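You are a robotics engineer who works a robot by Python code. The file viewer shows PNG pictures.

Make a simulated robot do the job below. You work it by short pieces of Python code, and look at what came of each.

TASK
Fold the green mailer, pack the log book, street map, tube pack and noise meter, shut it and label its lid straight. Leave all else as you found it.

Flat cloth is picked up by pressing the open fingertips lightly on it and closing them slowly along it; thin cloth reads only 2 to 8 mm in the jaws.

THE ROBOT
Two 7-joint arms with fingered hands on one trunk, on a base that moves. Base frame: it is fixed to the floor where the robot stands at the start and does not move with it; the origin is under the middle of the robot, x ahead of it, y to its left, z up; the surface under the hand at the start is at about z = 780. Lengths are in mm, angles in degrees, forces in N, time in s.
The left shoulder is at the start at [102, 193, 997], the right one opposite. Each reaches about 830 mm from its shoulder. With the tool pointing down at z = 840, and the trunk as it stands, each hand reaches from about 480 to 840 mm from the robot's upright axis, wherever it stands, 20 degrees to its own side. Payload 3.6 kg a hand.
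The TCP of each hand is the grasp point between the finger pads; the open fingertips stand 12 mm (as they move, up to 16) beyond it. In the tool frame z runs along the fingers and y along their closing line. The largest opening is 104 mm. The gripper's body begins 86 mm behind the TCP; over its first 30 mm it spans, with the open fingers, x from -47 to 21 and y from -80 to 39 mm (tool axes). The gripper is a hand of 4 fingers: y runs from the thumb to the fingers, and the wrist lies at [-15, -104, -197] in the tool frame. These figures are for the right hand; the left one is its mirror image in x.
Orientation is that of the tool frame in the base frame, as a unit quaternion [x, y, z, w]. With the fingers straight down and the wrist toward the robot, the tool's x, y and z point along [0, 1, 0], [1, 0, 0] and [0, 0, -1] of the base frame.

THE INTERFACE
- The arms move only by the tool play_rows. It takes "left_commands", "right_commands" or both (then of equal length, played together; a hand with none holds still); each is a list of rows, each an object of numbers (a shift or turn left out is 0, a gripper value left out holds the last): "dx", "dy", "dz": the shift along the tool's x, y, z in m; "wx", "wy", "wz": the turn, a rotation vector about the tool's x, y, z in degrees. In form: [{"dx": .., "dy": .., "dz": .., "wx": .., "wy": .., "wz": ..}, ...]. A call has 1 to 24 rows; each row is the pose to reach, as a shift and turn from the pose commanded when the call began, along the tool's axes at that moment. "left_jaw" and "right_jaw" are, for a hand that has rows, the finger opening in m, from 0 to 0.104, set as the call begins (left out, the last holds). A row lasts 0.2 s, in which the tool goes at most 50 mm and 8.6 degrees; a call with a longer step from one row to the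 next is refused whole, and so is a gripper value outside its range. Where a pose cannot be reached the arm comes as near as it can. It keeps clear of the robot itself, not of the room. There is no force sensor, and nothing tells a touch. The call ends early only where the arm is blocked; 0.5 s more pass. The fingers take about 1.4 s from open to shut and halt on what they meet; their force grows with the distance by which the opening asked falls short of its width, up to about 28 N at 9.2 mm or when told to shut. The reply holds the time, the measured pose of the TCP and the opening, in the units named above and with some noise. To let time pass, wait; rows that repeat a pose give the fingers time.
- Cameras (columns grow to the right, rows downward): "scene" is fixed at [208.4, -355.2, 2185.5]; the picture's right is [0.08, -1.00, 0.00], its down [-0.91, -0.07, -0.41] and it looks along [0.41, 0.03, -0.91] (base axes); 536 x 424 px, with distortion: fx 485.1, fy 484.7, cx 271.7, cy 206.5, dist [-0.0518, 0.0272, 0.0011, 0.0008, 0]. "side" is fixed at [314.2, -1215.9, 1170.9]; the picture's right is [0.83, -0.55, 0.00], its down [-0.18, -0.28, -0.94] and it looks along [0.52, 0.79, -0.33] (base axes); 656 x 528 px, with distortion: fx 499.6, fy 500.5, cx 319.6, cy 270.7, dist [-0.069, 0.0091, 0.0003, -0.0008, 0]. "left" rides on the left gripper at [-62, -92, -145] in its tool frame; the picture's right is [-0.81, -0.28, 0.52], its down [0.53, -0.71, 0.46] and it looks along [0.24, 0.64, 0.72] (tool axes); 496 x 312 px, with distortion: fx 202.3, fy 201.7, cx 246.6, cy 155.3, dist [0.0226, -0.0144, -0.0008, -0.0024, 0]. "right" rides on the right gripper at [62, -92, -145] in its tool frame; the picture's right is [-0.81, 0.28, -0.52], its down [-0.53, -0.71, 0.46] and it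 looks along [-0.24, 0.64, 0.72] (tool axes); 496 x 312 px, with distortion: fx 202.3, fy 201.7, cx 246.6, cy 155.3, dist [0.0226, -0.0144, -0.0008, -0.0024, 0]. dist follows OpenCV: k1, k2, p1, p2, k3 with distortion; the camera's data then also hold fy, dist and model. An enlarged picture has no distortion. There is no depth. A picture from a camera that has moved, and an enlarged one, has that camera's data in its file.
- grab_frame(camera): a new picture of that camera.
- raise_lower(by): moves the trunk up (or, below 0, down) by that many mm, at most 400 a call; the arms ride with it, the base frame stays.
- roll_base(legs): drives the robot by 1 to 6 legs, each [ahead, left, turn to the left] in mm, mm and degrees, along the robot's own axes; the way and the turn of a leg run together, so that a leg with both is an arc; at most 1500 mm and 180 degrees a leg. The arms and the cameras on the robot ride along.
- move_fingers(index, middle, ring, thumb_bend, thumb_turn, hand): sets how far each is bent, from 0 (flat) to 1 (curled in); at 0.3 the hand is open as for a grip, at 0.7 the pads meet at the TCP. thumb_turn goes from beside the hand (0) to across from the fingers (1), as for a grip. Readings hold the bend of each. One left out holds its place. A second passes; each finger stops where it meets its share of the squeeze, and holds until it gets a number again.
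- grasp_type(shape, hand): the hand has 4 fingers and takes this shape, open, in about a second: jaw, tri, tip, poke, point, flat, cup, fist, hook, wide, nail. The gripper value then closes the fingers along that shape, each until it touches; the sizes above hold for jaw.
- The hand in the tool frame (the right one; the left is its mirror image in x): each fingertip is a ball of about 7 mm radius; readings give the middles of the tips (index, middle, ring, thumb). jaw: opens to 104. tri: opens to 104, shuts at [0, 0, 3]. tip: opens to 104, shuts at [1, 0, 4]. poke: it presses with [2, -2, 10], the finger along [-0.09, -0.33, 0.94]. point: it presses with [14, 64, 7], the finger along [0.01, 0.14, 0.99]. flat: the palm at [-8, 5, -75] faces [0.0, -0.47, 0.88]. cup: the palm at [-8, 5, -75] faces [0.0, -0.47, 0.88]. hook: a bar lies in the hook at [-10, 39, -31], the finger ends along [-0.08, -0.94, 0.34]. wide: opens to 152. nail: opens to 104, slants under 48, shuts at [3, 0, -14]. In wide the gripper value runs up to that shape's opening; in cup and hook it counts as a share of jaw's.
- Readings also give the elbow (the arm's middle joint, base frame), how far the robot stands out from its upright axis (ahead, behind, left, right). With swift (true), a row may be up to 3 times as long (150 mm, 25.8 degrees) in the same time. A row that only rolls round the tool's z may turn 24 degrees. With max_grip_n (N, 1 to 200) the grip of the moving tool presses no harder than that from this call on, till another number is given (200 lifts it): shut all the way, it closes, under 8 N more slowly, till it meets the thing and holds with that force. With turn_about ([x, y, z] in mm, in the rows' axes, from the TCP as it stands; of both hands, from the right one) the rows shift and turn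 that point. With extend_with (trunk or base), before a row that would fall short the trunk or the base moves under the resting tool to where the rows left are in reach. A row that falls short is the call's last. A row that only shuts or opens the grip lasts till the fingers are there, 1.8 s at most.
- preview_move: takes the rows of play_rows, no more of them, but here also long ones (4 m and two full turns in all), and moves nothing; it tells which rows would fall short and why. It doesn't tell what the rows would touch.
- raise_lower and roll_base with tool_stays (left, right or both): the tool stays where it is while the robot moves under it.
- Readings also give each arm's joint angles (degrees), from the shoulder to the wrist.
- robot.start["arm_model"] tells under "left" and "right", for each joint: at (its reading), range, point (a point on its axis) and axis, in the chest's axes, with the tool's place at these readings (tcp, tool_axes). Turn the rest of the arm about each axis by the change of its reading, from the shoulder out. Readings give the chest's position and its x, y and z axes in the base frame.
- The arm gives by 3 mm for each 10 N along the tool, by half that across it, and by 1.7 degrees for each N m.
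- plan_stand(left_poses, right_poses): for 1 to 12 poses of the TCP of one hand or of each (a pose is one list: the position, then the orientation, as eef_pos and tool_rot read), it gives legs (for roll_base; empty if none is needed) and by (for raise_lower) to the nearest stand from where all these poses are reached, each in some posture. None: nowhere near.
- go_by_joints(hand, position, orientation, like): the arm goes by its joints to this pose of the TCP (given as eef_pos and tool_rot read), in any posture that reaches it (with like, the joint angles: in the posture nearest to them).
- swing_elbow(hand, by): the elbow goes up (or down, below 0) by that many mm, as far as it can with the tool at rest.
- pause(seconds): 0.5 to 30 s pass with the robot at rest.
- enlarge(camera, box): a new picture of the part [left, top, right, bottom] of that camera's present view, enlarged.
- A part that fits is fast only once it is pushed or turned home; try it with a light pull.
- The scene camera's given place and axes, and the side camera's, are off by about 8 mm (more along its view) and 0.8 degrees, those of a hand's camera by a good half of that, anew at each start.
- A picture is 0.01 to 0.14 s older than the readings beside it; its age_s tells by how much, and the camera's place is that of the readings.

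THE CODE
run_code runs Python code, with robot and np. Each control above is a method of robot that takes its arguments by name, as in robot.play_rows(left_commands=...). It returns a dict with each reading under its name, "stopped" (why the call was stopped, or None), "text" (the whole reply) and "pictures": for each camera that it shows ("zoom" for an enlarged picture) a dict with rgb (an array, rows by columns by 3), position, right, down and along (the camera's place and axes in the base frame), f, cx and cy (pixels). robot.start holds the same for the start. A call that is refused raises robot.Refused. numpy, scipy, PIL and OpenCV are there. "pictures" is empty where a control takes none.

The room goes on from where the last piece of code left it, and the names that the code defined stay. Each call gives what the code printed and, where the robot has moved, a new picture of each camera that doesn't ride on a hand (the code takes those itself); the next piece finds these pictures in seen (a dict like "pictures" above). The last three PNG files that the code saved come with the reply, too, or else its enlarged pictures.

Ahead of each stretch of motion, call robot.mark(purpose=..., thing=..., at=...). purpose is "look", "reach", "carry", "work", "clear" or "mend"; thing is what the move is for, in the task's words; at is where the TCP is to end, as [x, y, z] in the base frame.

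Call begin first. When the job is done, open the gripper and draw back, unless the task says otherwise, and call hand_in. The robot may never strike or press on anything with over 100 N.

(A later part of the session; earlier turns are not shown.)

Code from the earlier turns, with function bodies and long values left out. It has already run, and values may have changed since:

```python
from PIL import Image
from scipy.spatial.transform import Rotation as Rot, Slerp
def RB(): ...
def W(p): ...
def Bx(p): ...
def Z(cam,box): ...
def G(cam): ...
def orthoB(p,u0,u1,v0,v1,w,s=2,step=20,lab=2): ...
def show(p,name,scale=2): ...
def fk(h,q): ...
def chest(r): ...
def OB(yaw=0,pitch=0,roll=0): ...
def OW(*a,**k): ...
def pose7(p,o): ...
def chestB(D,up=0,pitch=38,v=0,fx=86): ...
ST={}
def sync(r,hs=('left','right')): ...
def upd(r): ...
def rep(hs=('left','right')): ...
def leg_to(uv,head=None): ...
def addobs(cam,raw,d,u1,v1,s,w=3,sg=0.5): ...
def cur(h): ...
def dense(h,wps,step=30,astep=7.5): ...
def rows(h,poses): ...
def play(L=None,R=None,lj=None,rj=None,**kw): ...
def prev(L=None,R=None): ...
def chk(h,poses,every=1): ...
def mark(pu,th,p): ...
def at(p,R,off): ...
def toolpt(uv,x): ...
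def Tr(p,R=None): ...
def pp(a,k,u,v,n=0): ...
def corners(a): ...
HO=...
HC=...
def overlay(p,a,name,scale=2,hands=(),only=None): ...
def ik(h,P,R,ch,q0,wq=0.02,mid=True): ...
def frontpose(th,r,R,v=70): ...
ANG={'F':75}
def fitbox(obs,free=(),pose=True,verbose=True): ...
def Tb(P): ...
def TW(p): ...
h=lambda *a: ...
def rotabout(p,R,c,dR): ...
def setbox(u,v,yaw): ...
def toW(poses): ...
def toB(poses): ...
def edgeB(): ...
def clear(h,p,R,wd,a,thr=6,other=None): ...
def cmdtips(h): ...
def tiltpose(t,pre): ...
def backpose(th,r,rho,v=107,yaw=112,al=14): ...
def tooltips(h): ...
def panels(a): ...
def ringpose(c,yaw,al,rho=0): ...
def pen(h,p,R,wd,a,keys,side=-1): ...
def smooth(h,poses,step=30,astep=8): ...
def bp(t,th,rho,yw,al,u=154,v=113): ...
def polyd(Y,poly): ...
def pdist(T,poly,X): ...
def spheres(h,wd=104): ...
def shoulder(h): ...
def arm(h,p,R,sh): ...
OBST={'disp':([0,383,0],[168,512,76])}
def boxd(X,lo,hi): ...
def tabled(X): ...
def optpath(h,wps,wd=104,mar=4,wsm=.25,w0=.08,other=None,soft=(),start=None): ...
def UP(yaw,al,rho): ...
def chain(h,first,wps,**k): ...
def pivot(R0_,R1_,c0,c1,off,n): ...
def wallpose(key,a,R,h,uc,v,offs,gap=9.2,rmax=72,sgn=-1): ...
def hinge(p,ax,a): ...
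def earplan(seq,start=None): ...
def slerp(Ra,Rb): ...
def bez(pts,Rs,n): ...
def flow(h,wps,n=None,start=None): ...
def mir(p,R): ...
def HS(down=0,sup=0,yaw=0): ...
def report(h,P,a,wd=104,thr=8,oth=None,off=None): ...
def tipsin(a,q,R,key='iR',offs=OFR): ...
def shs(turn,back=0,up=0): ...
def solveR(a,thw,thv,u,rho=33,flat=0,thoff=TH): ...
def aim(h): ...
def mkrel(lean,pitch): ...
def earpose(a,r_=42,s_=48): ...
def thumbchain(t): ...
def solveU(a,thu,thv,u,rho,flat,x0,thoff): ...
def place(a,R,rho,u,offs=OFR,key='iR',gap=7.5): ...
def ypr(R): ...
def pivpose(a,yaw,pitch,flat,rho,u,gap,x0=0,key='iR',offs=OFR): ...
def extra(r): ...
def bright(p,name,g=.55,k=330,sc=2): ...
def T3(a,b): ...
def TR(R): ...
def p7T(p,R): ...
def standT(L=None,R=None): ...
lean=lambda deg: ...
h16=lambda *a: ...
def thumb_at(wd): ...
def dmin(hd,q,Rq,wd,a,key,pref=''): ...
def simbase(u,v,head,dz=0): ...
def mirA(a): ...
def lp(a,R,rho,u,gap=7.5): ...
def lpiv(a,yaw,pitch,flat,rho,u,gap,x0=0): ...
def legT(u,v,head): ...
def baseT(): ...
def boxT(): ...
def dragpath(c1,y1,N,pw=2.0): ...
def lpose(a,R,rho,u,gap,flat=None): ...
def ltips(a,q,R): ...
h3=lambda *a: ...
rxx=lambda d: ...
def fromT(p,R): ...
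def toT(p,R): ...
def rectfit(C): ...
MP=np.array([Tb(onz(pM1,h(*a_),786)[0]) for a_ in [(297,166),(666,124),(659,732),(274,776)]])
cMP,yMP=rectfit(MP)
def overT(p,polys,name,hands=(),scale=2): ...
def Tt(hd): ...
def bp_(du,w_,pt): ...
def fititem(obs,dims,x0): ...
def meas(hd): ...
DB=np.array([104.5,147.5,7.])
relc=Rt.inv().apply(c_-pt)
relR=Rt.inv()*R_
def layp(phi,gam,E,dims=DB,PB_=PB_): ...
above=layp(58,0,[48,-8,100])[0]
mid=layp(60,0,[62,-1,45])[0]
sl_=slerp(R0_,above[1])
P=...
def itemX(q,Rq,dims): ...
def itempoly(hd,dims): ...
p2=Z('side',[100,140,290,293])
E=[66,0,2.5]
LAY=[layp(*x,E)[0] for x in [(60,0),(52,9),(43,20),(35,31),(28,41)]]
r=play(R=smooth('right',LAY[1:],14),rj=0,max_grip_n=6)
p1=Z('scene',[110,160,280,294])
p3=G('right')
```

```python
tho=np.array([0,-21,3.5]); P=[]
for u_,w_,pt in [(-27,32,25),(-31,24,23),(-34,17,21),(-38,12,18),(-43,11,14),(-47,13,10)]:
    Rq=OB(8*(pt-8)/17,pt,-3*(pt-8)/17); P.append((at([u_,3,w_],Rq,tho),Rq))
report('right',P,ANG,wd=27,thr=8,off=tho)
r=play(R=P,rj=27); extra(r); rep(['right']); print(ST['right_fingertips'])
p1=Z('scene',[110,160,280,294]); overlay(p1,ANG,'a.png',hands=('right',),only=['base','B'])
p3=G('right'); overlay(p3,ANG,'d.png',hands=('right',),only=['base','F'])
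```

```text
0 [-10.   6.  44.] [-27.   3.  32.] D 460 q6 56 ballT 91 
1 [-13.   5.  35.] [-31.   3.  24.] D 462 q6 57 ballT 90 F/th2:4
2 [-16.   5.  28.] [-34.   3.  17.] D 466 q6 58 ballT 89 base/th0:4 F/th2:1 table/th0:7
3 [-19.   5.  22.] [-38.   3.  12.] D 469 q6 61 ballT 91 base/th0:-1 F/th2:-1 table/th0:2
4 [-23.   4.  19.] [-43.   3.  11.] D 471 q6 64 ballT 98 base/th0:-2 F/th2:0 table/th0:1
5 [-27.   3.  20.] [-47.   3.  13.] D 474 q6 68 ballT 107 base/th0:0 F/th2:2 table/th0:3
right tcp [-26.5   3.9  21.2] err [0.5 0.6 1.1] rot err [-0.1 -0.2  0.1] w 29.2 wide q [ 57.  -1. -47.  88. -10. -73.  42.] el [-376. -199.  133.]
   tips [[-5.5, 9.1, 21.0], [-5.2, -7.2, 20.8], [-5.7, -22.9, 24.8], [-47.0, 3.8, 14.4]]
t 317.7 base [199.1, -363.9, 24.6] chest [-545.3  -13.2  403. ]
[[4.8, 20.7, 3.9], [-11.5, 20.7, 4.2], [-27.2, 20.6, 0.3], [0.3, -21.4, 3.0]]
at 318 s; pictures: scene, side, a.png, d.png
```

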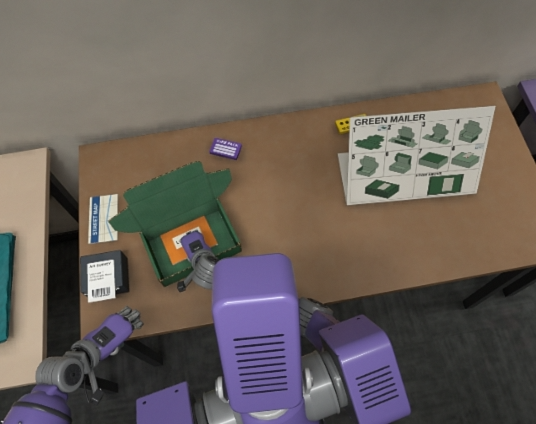

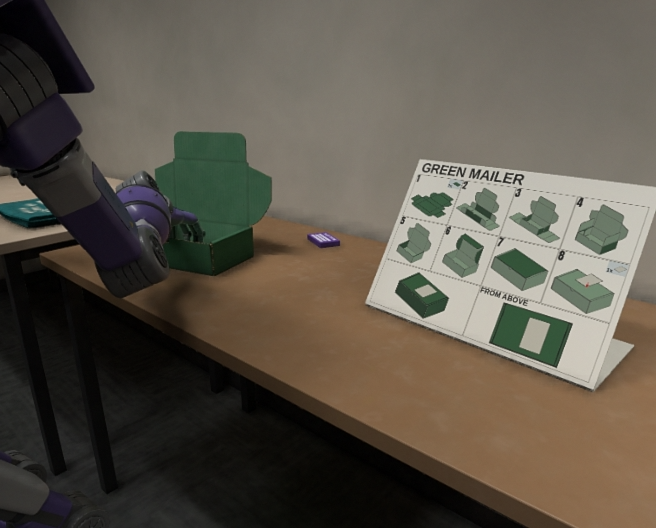

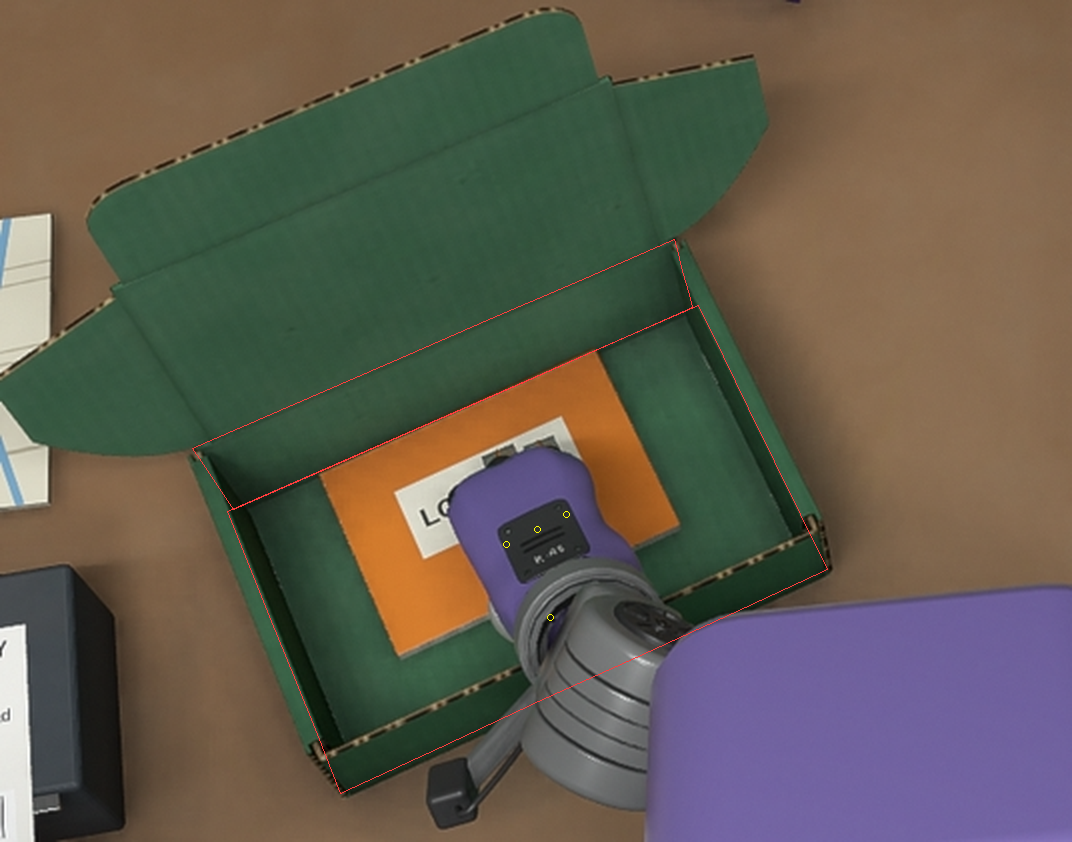

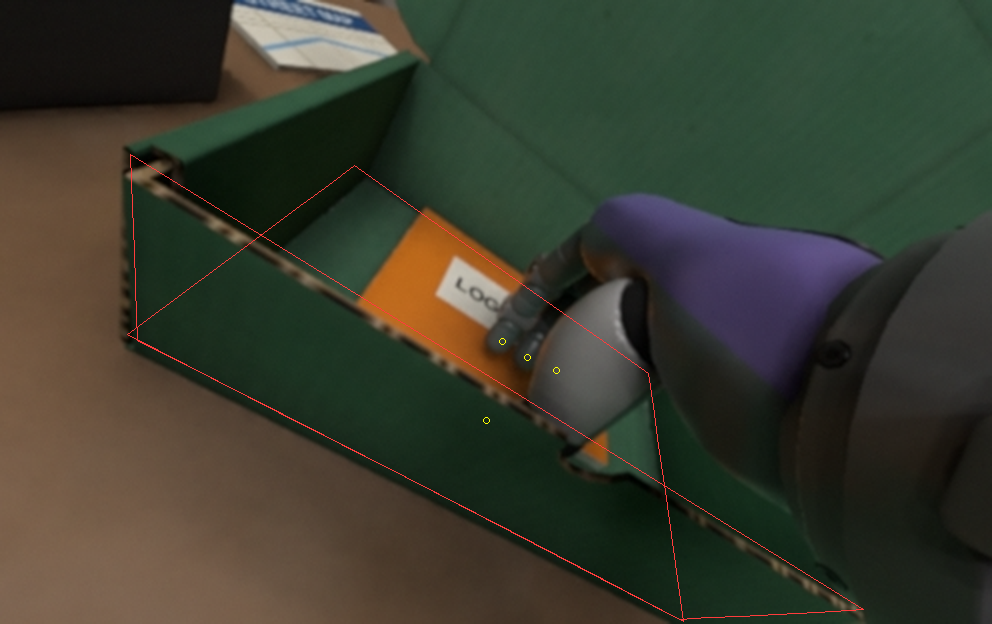

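```python
q,Rq=cur('right'); wait=fromT([-5,-182,190],OB(25,12,0)); sl_=slerp(Rq,wait[1])
P=flow('right',[(q+[6,0,35],Rq),(q+[8,-6,90],sl_(.15)),(q+[-15,-110,140],sl_(.5)),wait])
report('right',P,ANG,wd=29,thr=12); prev(R=P)
mark('clear','log book',P[-1][0])
r=play(R=P,rj=27,max_grip_n=200); extra(r); Tt('right')
p1=Z('scene',[110,160,280,294]); overlay(p1,ANG,'a.png',only=['base','B','F','lid'])
# where the hands ride to
STsv=dict(ST); x,y,hd=ST['robot x, y, heading']; lg=legT(-300,270,-15); print(lg)
for t in (0,.25,.5,.75,1):
    th=np.radians(lg[2]*t); V=np.eye(2) if t==0 else np.array([[np.sin(th),-(1-np.cos(th))],[1-np.cos(th),np.sin(th)]])/th
    d=Rot.from_euler('z',hd,degrees=True).apply(np.r_[V@np.array(lg[:2])*t,0]); dR=Rot.from_rotvec([0,0,th]); o=[]
    for hd_ in ('left','right'):
        p_=np.array([x,y,0])+d+dR.apply(np.array(ST[hd_+'_eef_pos'])-[x,y,0]); R_=dR*Rot.from_quat(ST[hd_+'_tool_rot']); e_=np.array([x,y,0])+d+dR.apply(np.array(ST[hd_+'_elbow'])-[x,y,0])
        o+=[Tb(p_).round(),'el',Tb(e_).round(),clear(hd_,Bx(p_),RB().inv()*R_,44,ANG,60)]
    print(Tb(np.array([x,y,780])+d)[:2].round(),*o)
```

```text
0 [-21.   3.  58.] [38. -7. 64.] D 464 q6 73 ballT 135 
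1 [-19.  -0.  98.] [ 40.  -9. 105.] D 451 q6 78 ballT 165 
2 [-20. -13. 124.] [ 39. -21. 131.] D 437 q6 80 ballT 184 
3 [-27. -49. 143.] [ 33. -56. 150.] D 414 q6 82 ballT 198 
4 [-37. -90. 156.] [ 23. -97. 164.] D 389 q6 83 ballT 207 
5 [ -48. -123.  164.] [  11. -128.  171.] D 370 q6 82 ballT 212 
6 [ -64. -152.  170.] [  -4. -157.  178.] D 350 q6 82 ballT 217 
7 [ -84. -181.  176.] [ -25. -185.  184.] D 328 q6 82 ballT 220 
8 [-109. -209.  181.] [ -49. -212.  189.] D 305 q6 82 ballT 223 
9 [-138. -235.  185.] [ -78. -238.  193.] D 281 q6 82 ballT 225 
10 [-170. -260.  188.] [-110. -263.  196.] D 257 q6 81 ballT 227 
11 [-206. -284.  189.] [-146. -287.  198.] D 235 q6 80 ballT 231 
12 [-245. -307.  190.] [-186. -308.  199.] D 216 q6 80 ballT 238 
right hand would fall short: row 12, 13 (row 12: joint 4 at its end (1 is at the shoulder); short by 16.0 mm and 0.0 degrees; the last pose is in reach with the trunk moved by 50.0 mm; with extend_with the robot looks for a place from which the rows are in reach)
right fingertips at the last pose, as now bent (base frame): [[665.0, -424.0, 972.0], [676.0, -437.0, 972.0], [685.0, -449.0, 976.0], [636.0, -455.0, 964.0]]
>> ['right hand out of reach, approached as far as the arm can: row 12 (row 12: joint 4 at its end (1 is at the shoulder); short by 17.0 mm and 0.0 degrees)']
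right TCP table [  38.7 -135.2  190.4] tips [[55.9, -122.0, 191.0], [62.7, -136.9, 190.7], [68.4, -151.5, 194.6], [20.2, -143.3, 182.9]] w 25.6 elbow [-236. -420.  234.] q [ 33.  59.  -1. 144.  46. -77.  33.]
[111.72237917147933, 266.59333507042703, -24.638678435384968]
[-423.   11.] [-136.  333.  220.] el [-504.  493.  468.]  [  39. -135.  190.] el [-236. -420.  234.] 
[-403.   80.] [-83. 370. 220.] el [-432.  569.  468.]  [  41. -114.  190.] el [-263. -368.  234.] 
[-376.  147.] [-26. 400. 220.] el [-352.  636.  468.]  [ 45. -94. 190.] el [-284. -314.  234.] 
[-341.  211.] [ 33. 425. 220.] el [-265.  694.  468.]  [ 51. -74. 190.] el [-300. -258.  234.] 
[-300.  270.] [ 95. 443. 220.] el [-173.  743.  468.]  [ 59. -55. 190.] el [-309. -200.  234.]
at 321 s; pictures: scene, side, a.png
```

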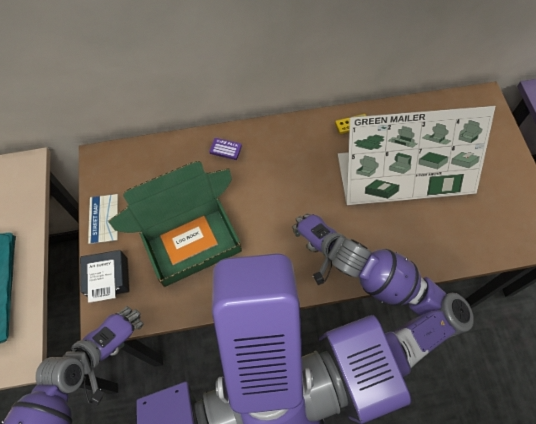

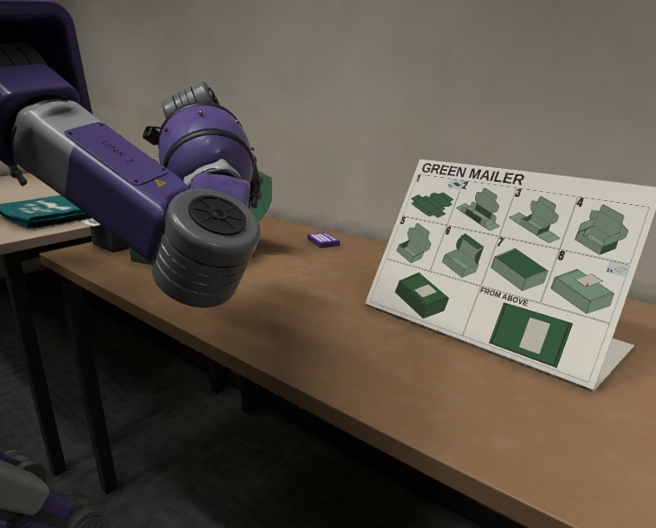

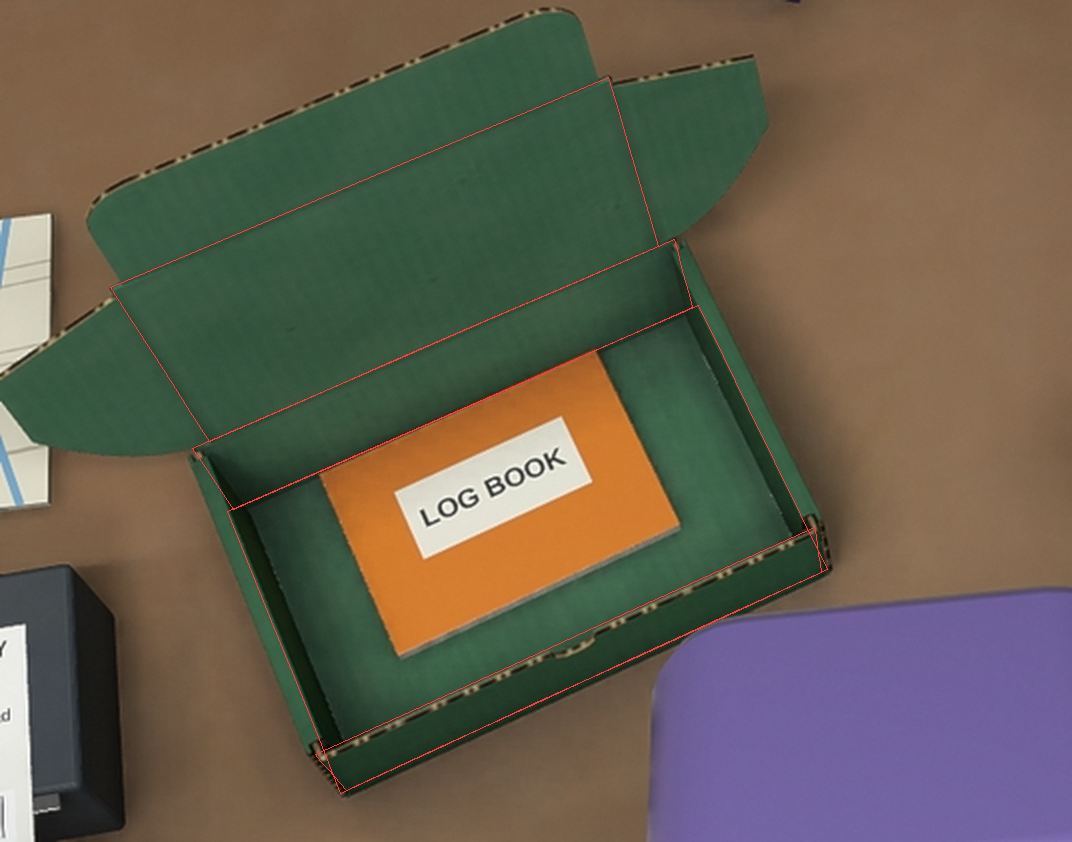

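```python
def okp(L=None,R=None):
    P={hd:x for hd,x in(('left',L),('right',R)) if x}; n=max(len(x) for x in P.values())
    idx=np.unique(np.linspace(0,n-1,min(n,24)).round().astype(int))
    t=robot.preview_move(**{hd+'_commands':rows(hd,[x[min(i,len(x)-1)] for i in idx]) for hd,x in P.items()})['text'].split('\n')
    good=t[0].startswith('every row'); print([l for l in t if 'fingertips at' not in l]); return good
robot.mark(purpose='reach',thing='street map',at=[float(x) for x in TW([285,450,10])])
r=upd(robot.roll_base(legs=[lg])); extra(r); sync(ST); print(baseT()); Tt('left'); Tt('right'); print(aim('left'),aim('right'))
print('shoulders',Tb(W(shoulder('left'))).round(),Tb(W(shoulder('right'))).round())
p4=G('left'); overT(p4,[MP],'d.png')
pS=G('scene'); show(pS,'a.png'); pD=G('side'); bright(pD,'b.png',.7,300,2)
```

```text
(array([-303.8,  266.1]), np.float64(-14.8))
left TCP table [ 93.  438.6 220.9] tips [[96.3, 408.4, 219.8], [112.2, 414.4, 222.6], [127.6, 418.4, 229.3], [84.7, 466.1, 214.0]] w 43.5 elbow [-175.  738.  472.] q [ 79. 113. -59. 140. 121. -34. -47.]
right TCP table [ 58.3 -60.2 191.3] tips [[79.4, -55.4, 191.8], [79.4, -71.7, 191.6], [78.5, -87.4, 195.4], [38.1, -59.9, 183.9]] w 25.6 elbow [-309. -205.  233.] q [ 34.  58.  -2. 144.  46. -77.  33.]
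[[ 0.6  1.6  0.2]
 [ 0.3  0.8 -0.6]
 [ 1.   1.7 -0.3]
 [ 0.8  1.8 -1. ]] [[ 1.   3.1 -0.8]
 [ 0.1  2.1 -0.6]
 [ 1.1  2.  -0.4]
 [-0.2  1.4 -0.9]]
shoulders [-186.  434.  394.] [-285.   61.  394.]
at 324 s; pictures: scene, side, d.png, a.png, b.png
```

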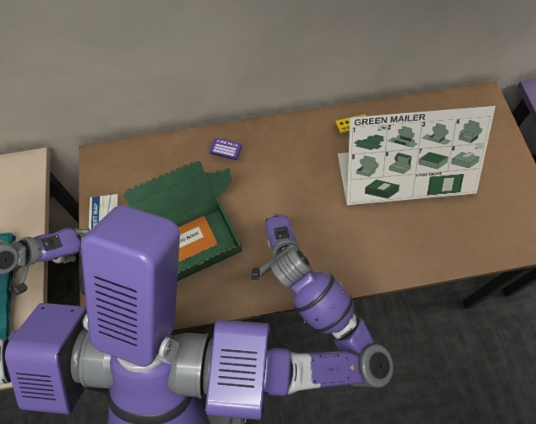

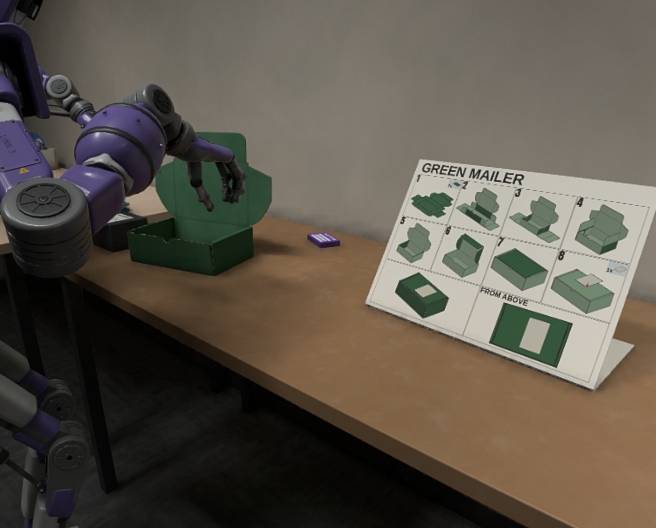

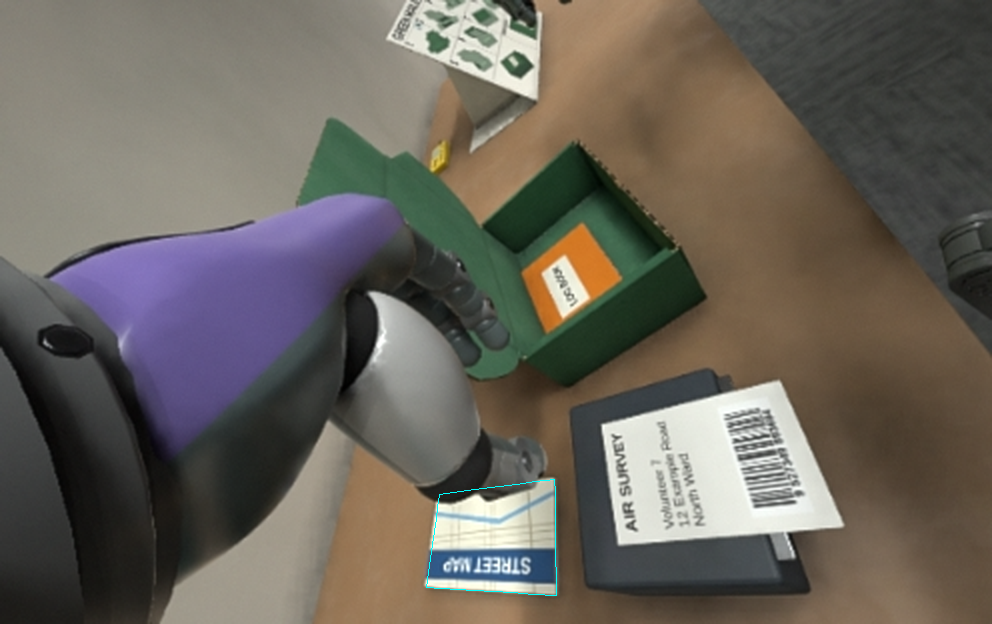

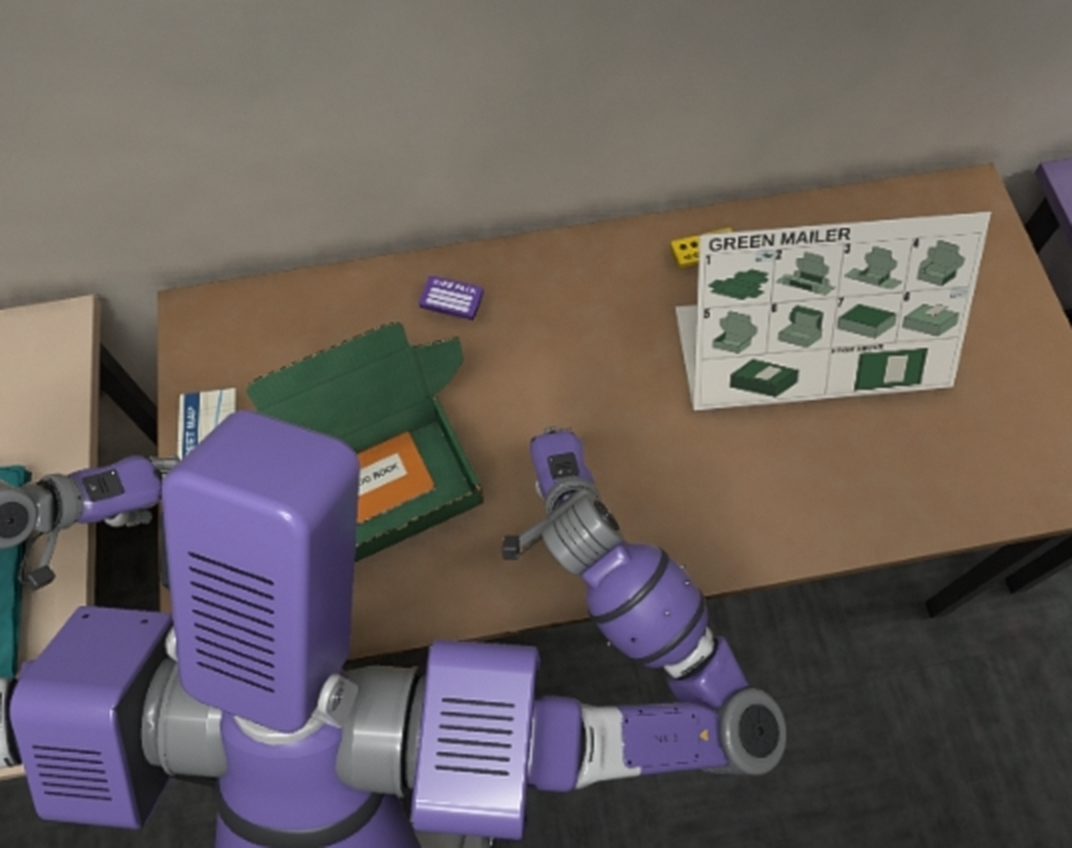

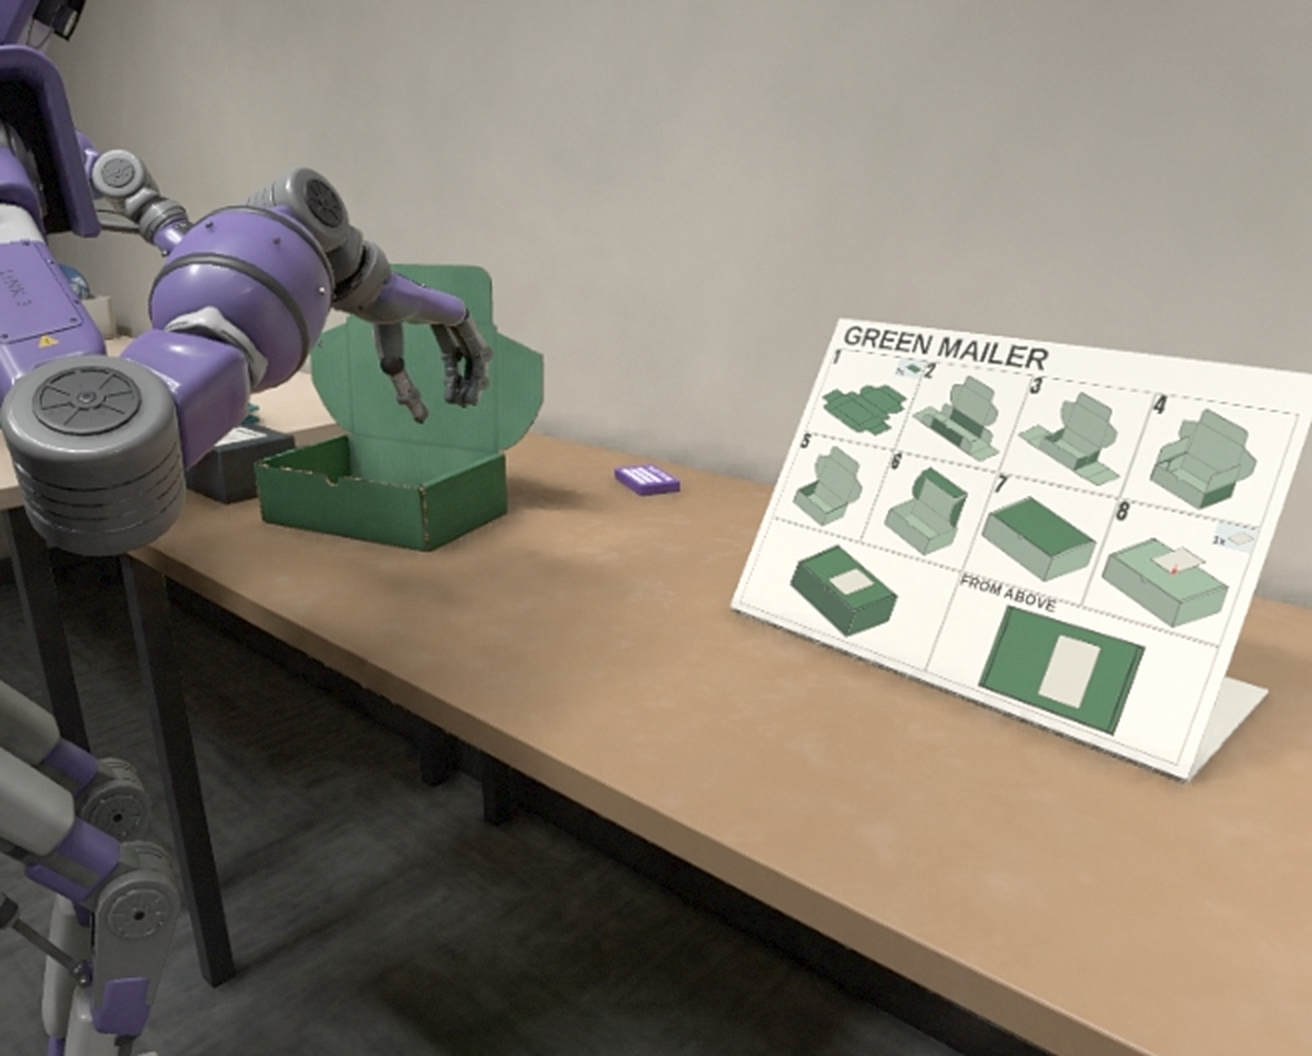

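```python
pLab1=Z('left',[275,170,445,277]); show(pLab1,'b.png')
p0,R0_=cur('left'); Rm_=OB(-90+yMP); gM=np.r_[cMP[:2],0]+Rot.from_euler('z',yMP,degrees=True).apply([-5,0,0])
hov=fromT(gM+[0,4,48],Rm_); sl_=slerp(R0_,hov[1])
P=flow('left',[(fromT([175,490,185],Rm_)[0],sl_(.5)),(fromT([255,478,120],Rm_)[0],sl_(.9)),hov])
for i,(q,Rq) in enumerate(P):
    wr,el,D,q6,ball=arm('left',q,Rq,shoulder('left')); s,nm=spheres('left',104); X=q+Rq.apply(s[:,:3])
    print(Tb(W(q)).round(),'D',int(D),'q6',int(q6),'elbow',Tb(W(el)).round(),'disp',int((boxd(X,*OBST['disp'])-s[:,3]).min()),int(boxd(np.array([ball]),*OBST['disp'])[0]-72),clear('left',q,Rq,104,ANG,40))
if okp(L=P+[fromT(gM+[0,0,8],Rm_),fromT(gM+[0,48,5],OB(-90,4))]):
    r=play(L=P,lj=104,max_grip_n=200); extra(r); Tt('left'); print(ST['left_fingertips'])
    p4=G('left'); overT(p4,[MP],'d.png',('left',))
    p1=Z('scene',[40,160,160,255]); overT(p1,[MP],'a.png',('left',))
```

```text
[122. 464. 211.] D 310 q6 91 elbow [-121.  687.  219.] disp 118 205 dL/rg0:37
[151. 481. 198.] D 354 q6 94 elbow [-99. 684. 223.] disp 110 205 dL/md0:40
[179. 491. 183.] D 393 q6 96 elbow [-74. 676. 227.] disp 99 200 
[210. 491. 163.] D 430 q6 97 elbow [-47. 663. 229.] disp 86 188 
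[239. 484. 139.] D 464 q6 97 elbow [-20. 645. 230.] disp 82 170 
[259. 476. 113.] D 491 q6 97 elbow [ -1. 627. 229.] disp 82 149 
[275. 466.  82.] D 511 q6 94 elbow [ 11. 611. 224.] disp 90 126 
[285. 454.  48.] D 529 q6 91 elbow [ 20. 593. 217.] disp 99 100 table/md0:37
['every row is in reach']
left TCP table [285.  457.9  47.4] tips [[276.0, 400.7, 44.3], [292.2, 398.8, 42.7], [308.8, 397.0, 46.5], [288.1, 517.7, 46.3]] w 98.6 elbow [ 32. 636. 291.] q [ 81.  58. -59.  68. 110. -72. -80.]
[[-5.9, 57.6, 3.0], [10.3, 58.6, 4.6], [27.0, 59.5, 0.9], [0.0, -59.9, 1.2]]
at 326 s; pictures: scene, side, b.png, d.png, a.png
```

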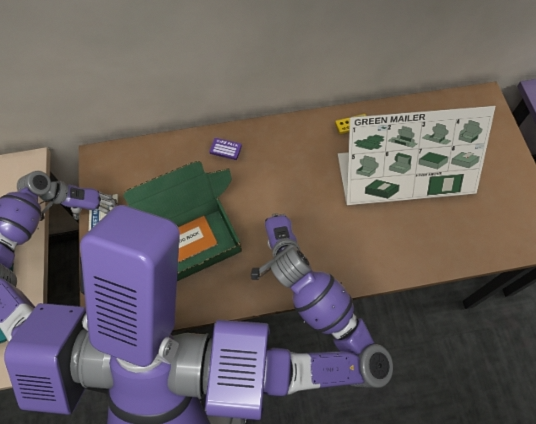

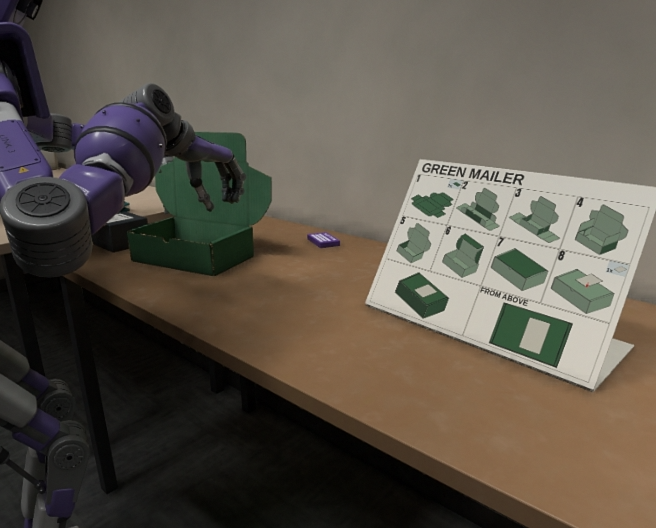

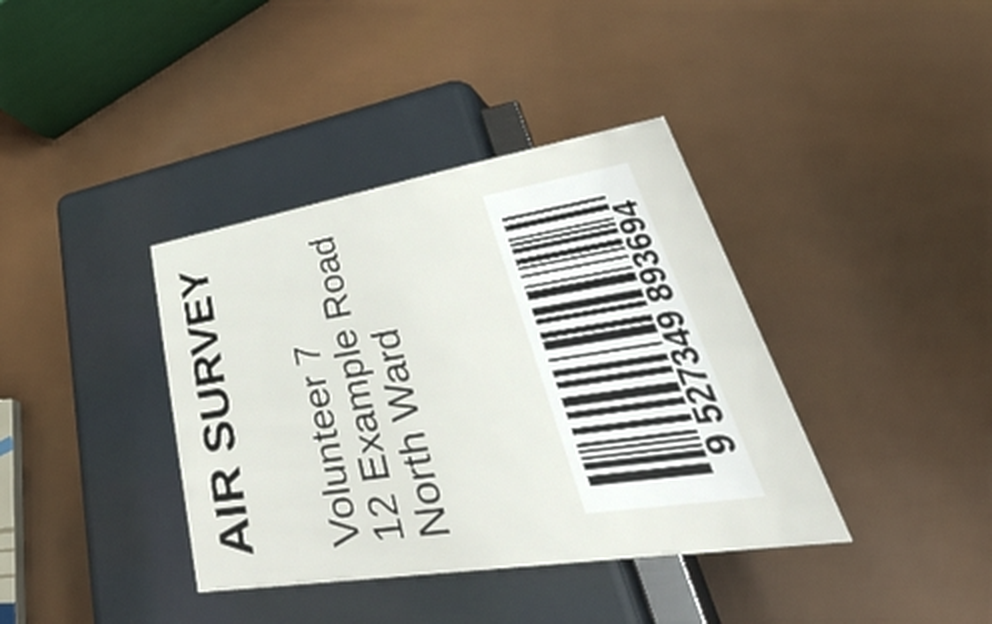

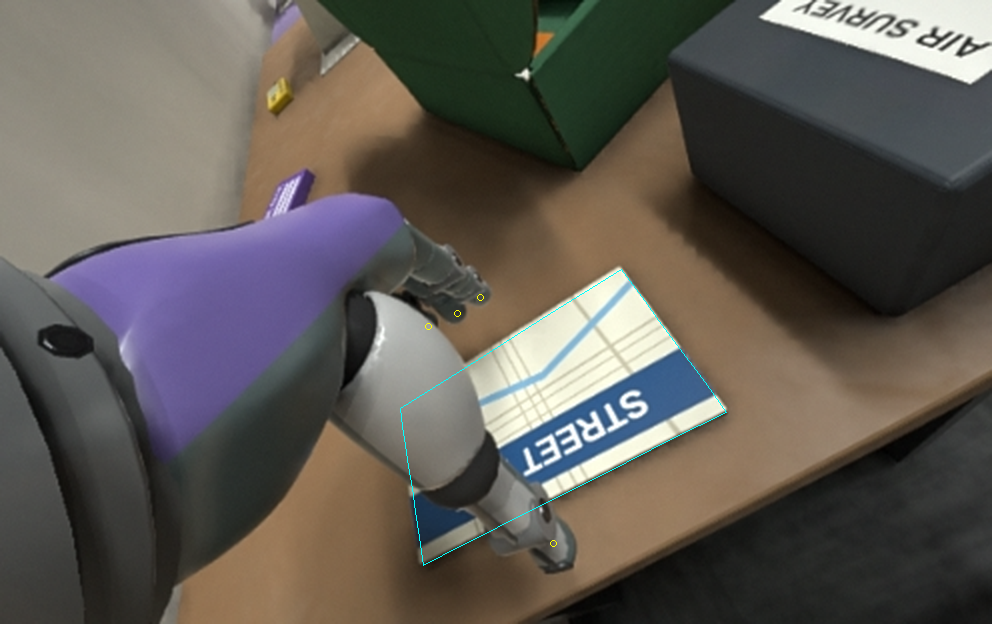

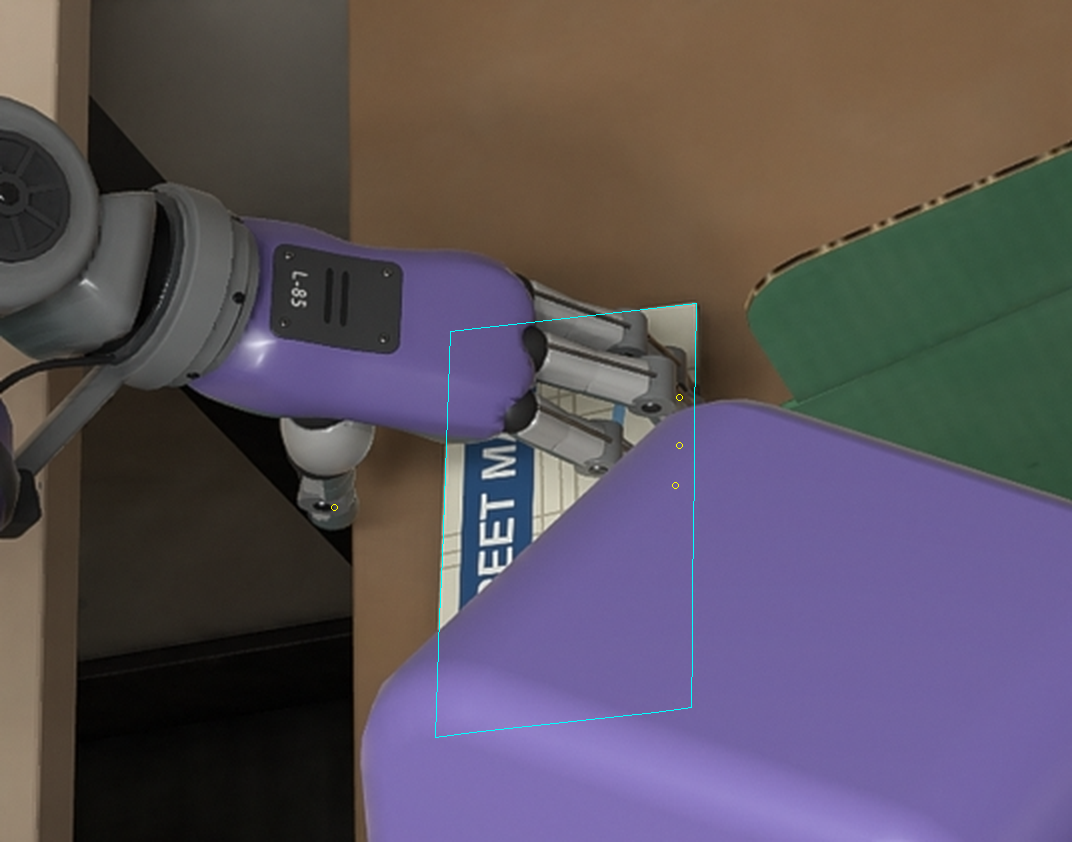

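```python
ps=G('scene'); pS=G('side'); pl=G('left')
Image.fromarray(ps['rgb']).resize((1072,848),Image.LANCZOS).save('a.png')
Image.fromarray(pS['rgb']).resize((1312,1056),Image.LANCZOS).save('b.png')
overT(pl,[MP],'c.png',hands=('left',),scale=2)
print(MP,cMP,yMP,gM); Tt('left'); Tt('right'); print(baseT(), boxT(), ANG); print(OBST)
```

```text
[[372.5 490.    6. ]
 [367.6 400.8   6. ]
 [208.1 409.3   6. ]
 [213.3 498.3   6. ]] [290.4 449.6   6. ] -3.1100427592589623 [285.4 449.9   0. ]
left TCP table [285.  457.9  47.4] tips [[276.0, 400.7, 44.3], [292.2, 398.8, 42.7], [308.8, 397.0, 46.5], [288.1, 517.7, 46.3]] w 98.6 elbow [ 32. 636. 291.] q [ 81.  58. -59.  68. 110. -72. -80.]
right TCP table [ 58.1 -57.8 190. ] tips [[79.2, -53.1, 190.5], [79.2, -69.4, 190.3], [78.3, -85.1, 194.1], [37.9, -57.5, 182.6]] w 25.6 elbow [-309. -205.  233.] q [ 33.  58.  -2. 144.  46. -77.  33.]
(array([-303.7,  266.4]), np.float64(-14.8)) (array([147.6, 180.1]), np.float64(15.817850212793417)) {'F': np.float64(85.86045607436611), 'tilt': 0, 'B': np.float64(88.4479793857357), 'lid': np.float64(-1.7671545830524396), 'oL': 90, 'eBL': 90, 'rx': 0, 'ry': 0, 'dz': 0, 'eBR': 90, 'oR': 90, 'eFR': 92, 'eFL': 90, 'iR': 180, 'sR': 90, 'iL': 180, 'sL': 90}
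{'disp': ([0, 383, 0], [168, 512, 76]), 'board': ([165, -745, 0], [395, -315, 330]), 'book': ([-25, -610, 0], [90, -450, 12])}
at 326 s; pictures: a.png, b.png, c.png
```

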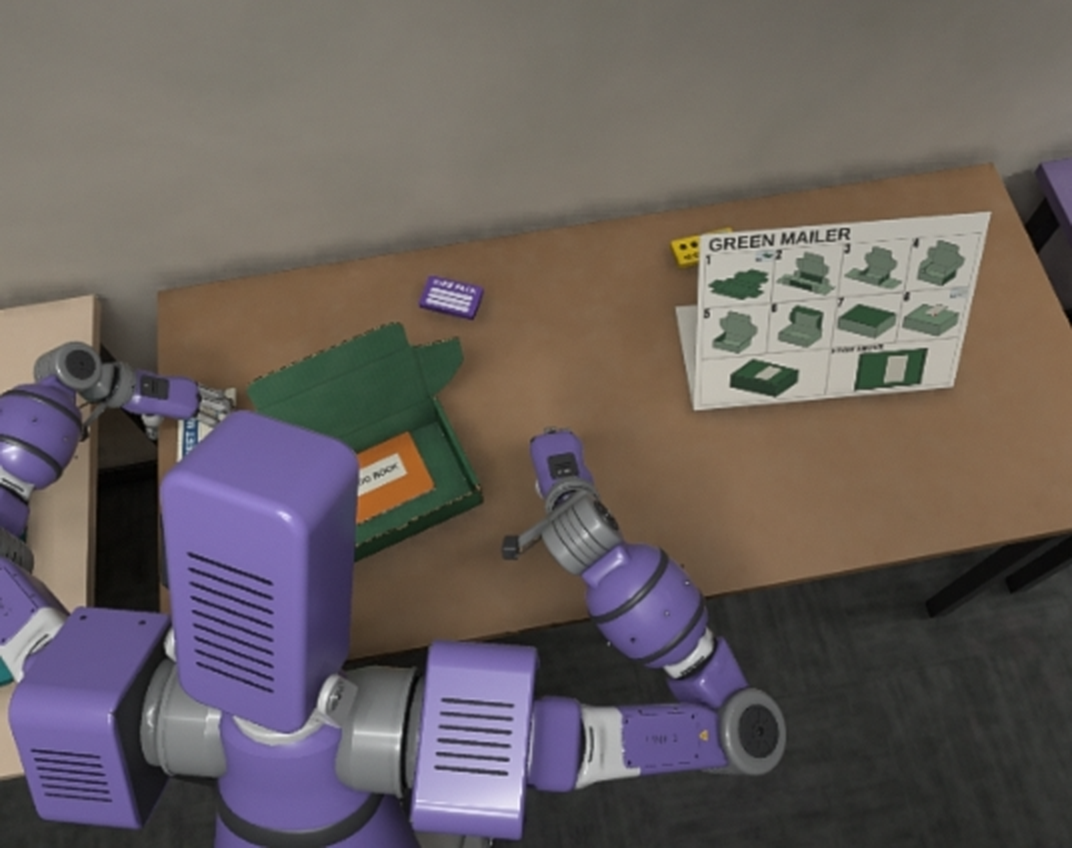

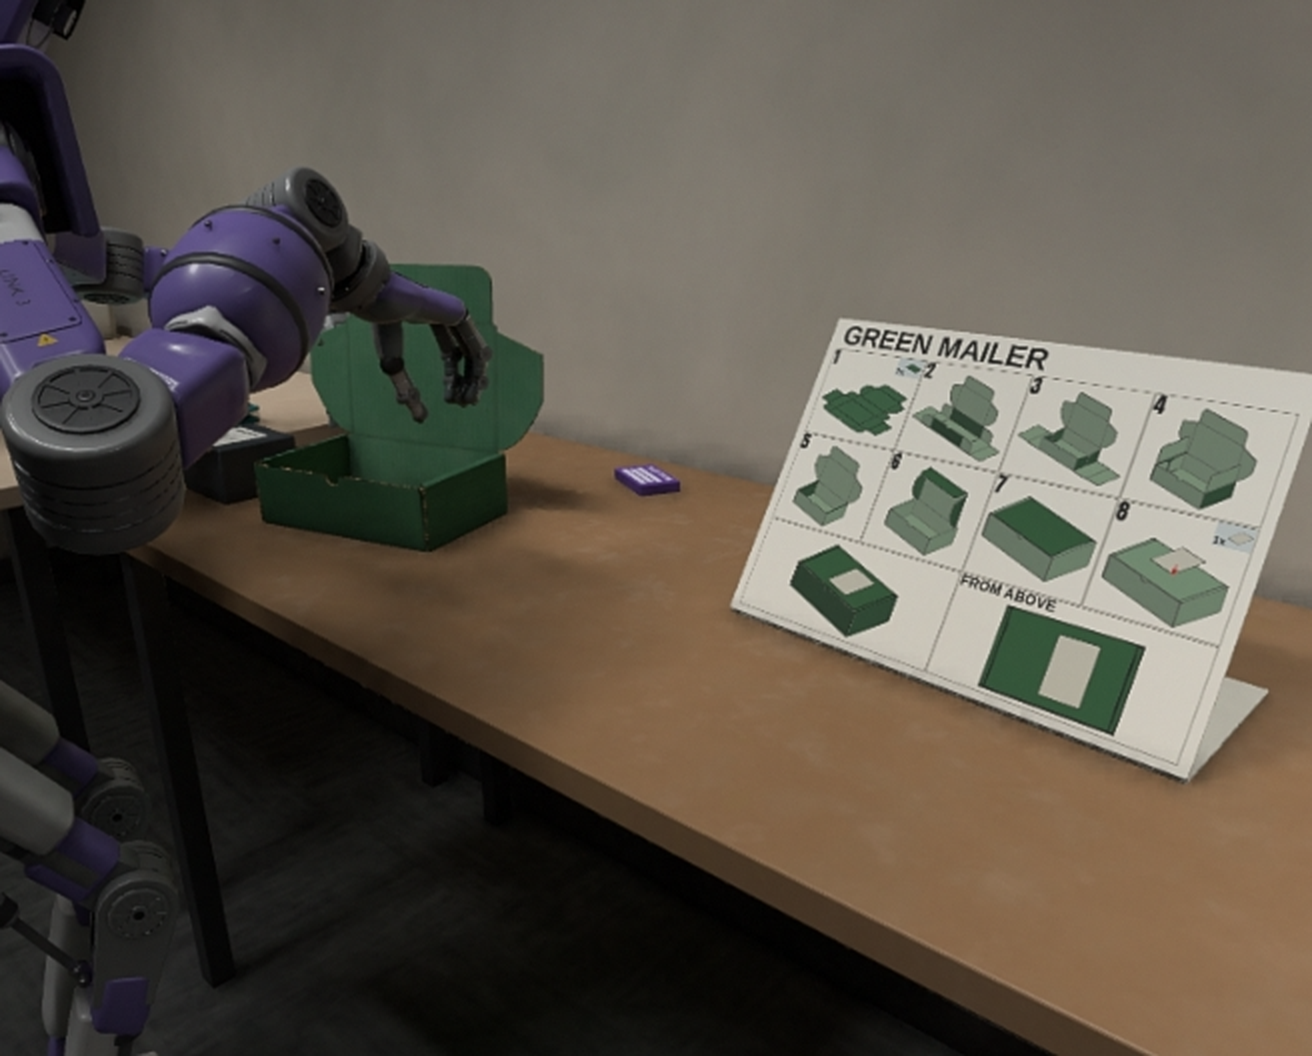

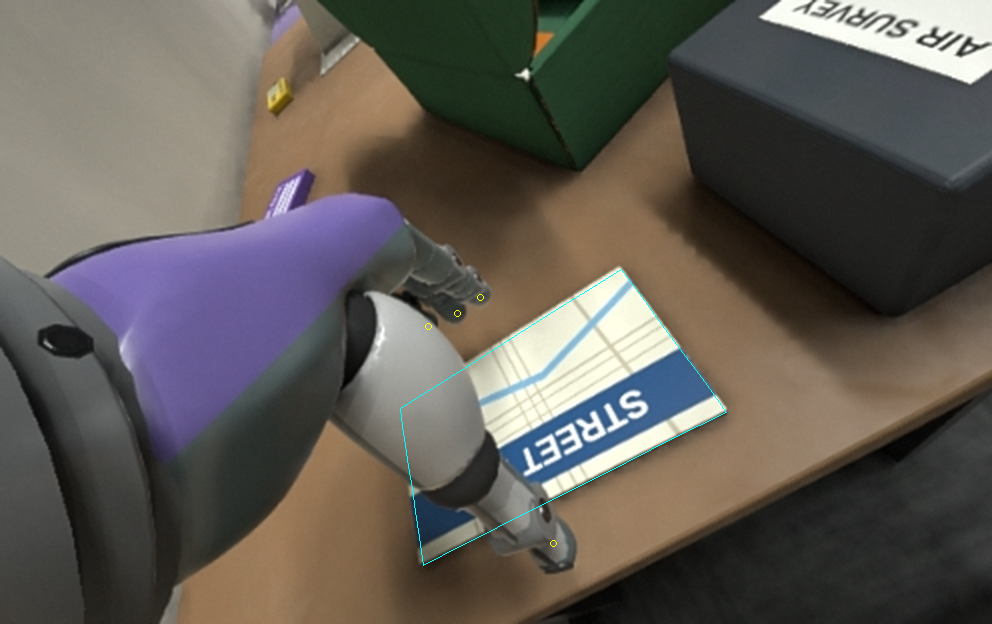

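```python
pt,Rt=meas('left'); pc,Rc_=toT(*cur('left')); print('meas-cmd',(pt-pc).round(2),np.degrees((Rt*Rc_.inv()).as_rotvec()).round(2))
FT=np.array(ST['left_fingertips']); print(FT, aim('left'))
for roll in (-4,0,4):
    for pit in (0,1,6):
        R=OB(-93.1,pit,roll); print(roll,pit,R.apply(FT).round(1).tolist())
print({k:ST[k] for k in ST if k.startswith('left')})
print(HO,HC)
```

```text
meas-cmd [-0.4  4.  -0.6] [ 0.1 -0.1  0.1]
[[ -5.9  57.6   3. ]
 [ 10.3  58.6   4.6]
 [ 27.   59.5   0.9]
 [  0.  -59.9   1.2]] [[ 0.5  1.5 -1. ]
 [ 1.7  1.5 -0.4]
 [ 0.9  1.3 -1.1]
 [ 1.2  2.  -0.8]]
-4 0 [[-9.2, -57.2, -2.6], [6.8, -59.1, -5.3], [23.6, -60.9, -2.8], [3.2, 59.8, -1.2]]
-4 1 [[-9.2, -57.2, -1.6], [6.8, -59.1, -4.3], [23.6, -60.9, -1.7], [3.2, 59.8, -2.2]]
-4 6 [[-9.2, -57.1, 3.5], [6.8, -59.3, 0.8], [23.6, -60.8, 3.5], [3.1, 59.4, -7.5]]
0 0 [[-9.0, -57.2, -3.0], [7.1, -59.1, -4.6], [23.7, -60.9, -0.9], [3.2, 59.8, -1.2]]
0 1 [[-9.0, -57.2, -2.0], [7.1, -59.1, -3.6], [23.7, -60.9, 0.1], [3.2, 59.8, -2.2]]
0 6 [[-9.0, -57.2, 3.0], [7.1, -59.2, 1.6], [23.8, -60.6, 5.3], [3.2, 59.4, -7.5]]
4 0 [[-8.8, -57.2, -3.4], [7.4, -59.1, -3.9], [23.7, -60.9, 1.0], [3.3, 59.8, -1.2]]
4 1 [[-8.8, -57.3, -2.4], [7.4, -59.1, -2.8], [23.7, -60.8, 2.0], [3.3, 59.8, -2.2]]
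4 6 [[-8.8, -57.2, 2.6], [7.4, -59.2, 2.3], [23.8, -60.4, 7.2], [3.3, 59.4, -7.5]]
{'left_eef_pos': [767.8, 250.8, 827.4], 'left_tool_rot': [0.995, 0.104, 0.001, -0.001], 'left_grip_width': 98.6, 'left_shape': 'jaw', 'left_bend': [0.3, 0.3, 0.3, 0.34, 0.97], 'left_fingertips': [[-5.9, 57.6, 3.0], [10.3, 58.6, 4.6], [27.0, 59.5, 0.9], [0.0, -59.9, 1.2]], 'left_joint angles': [80.6, 58.1, -59.2, 68.4, 110.0, -72.4, -80.4], 'left_elbow': [477.5, 358.0, 1071.4], "left joints allow a turn about the tool's z of": [100.0, -230.0]}
{'th': [(0, -59.5, 2.5, 7.3), (0, -52.5, -19.5, 9), (0, -43, -51, 11), (0, -31, -87, 15)], 'ix': [(6.6, 58.5, 3.5, 7.3), (6.6, 55, -14, 8), (7, 47, -39, 9), (9, 20, -78, 10)], 'md': [(-11, 59.3, 3.7, 7.3), (-11, 60, -15, 8), (-11, 56, -43, 9), (-10, 27, -85, 10)], 'rg': [(-28, 59.3, 0.7, 7.3), (-28, 59, -17, 8), (-28, 54, -43, 9), (-28, 29, -81, 10)]} {'th': [(0, -8, 3, 7.3), (0, -17, -18, 9), (0, -26, -49, 11), (0, -31, -87, 15)], 'ix': [(6, 7, 4, 7.3), (6, 19, -8, 8), (7, 27, -33, 9), (9, 20, -78, 10)], 'md': [(-11, 7, 4, 7.3), (-11, 21, -8, 8), (-11, 33, -33, 9), (-10, 27, -85, 10)], 'rg': [(-27, 8, 0, 7.3), (-27, 21, -11, 8), (-28, 33, -34, 9), (-28, 29, -81, 10)]}
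at 326 s; pictures: scene, side
```

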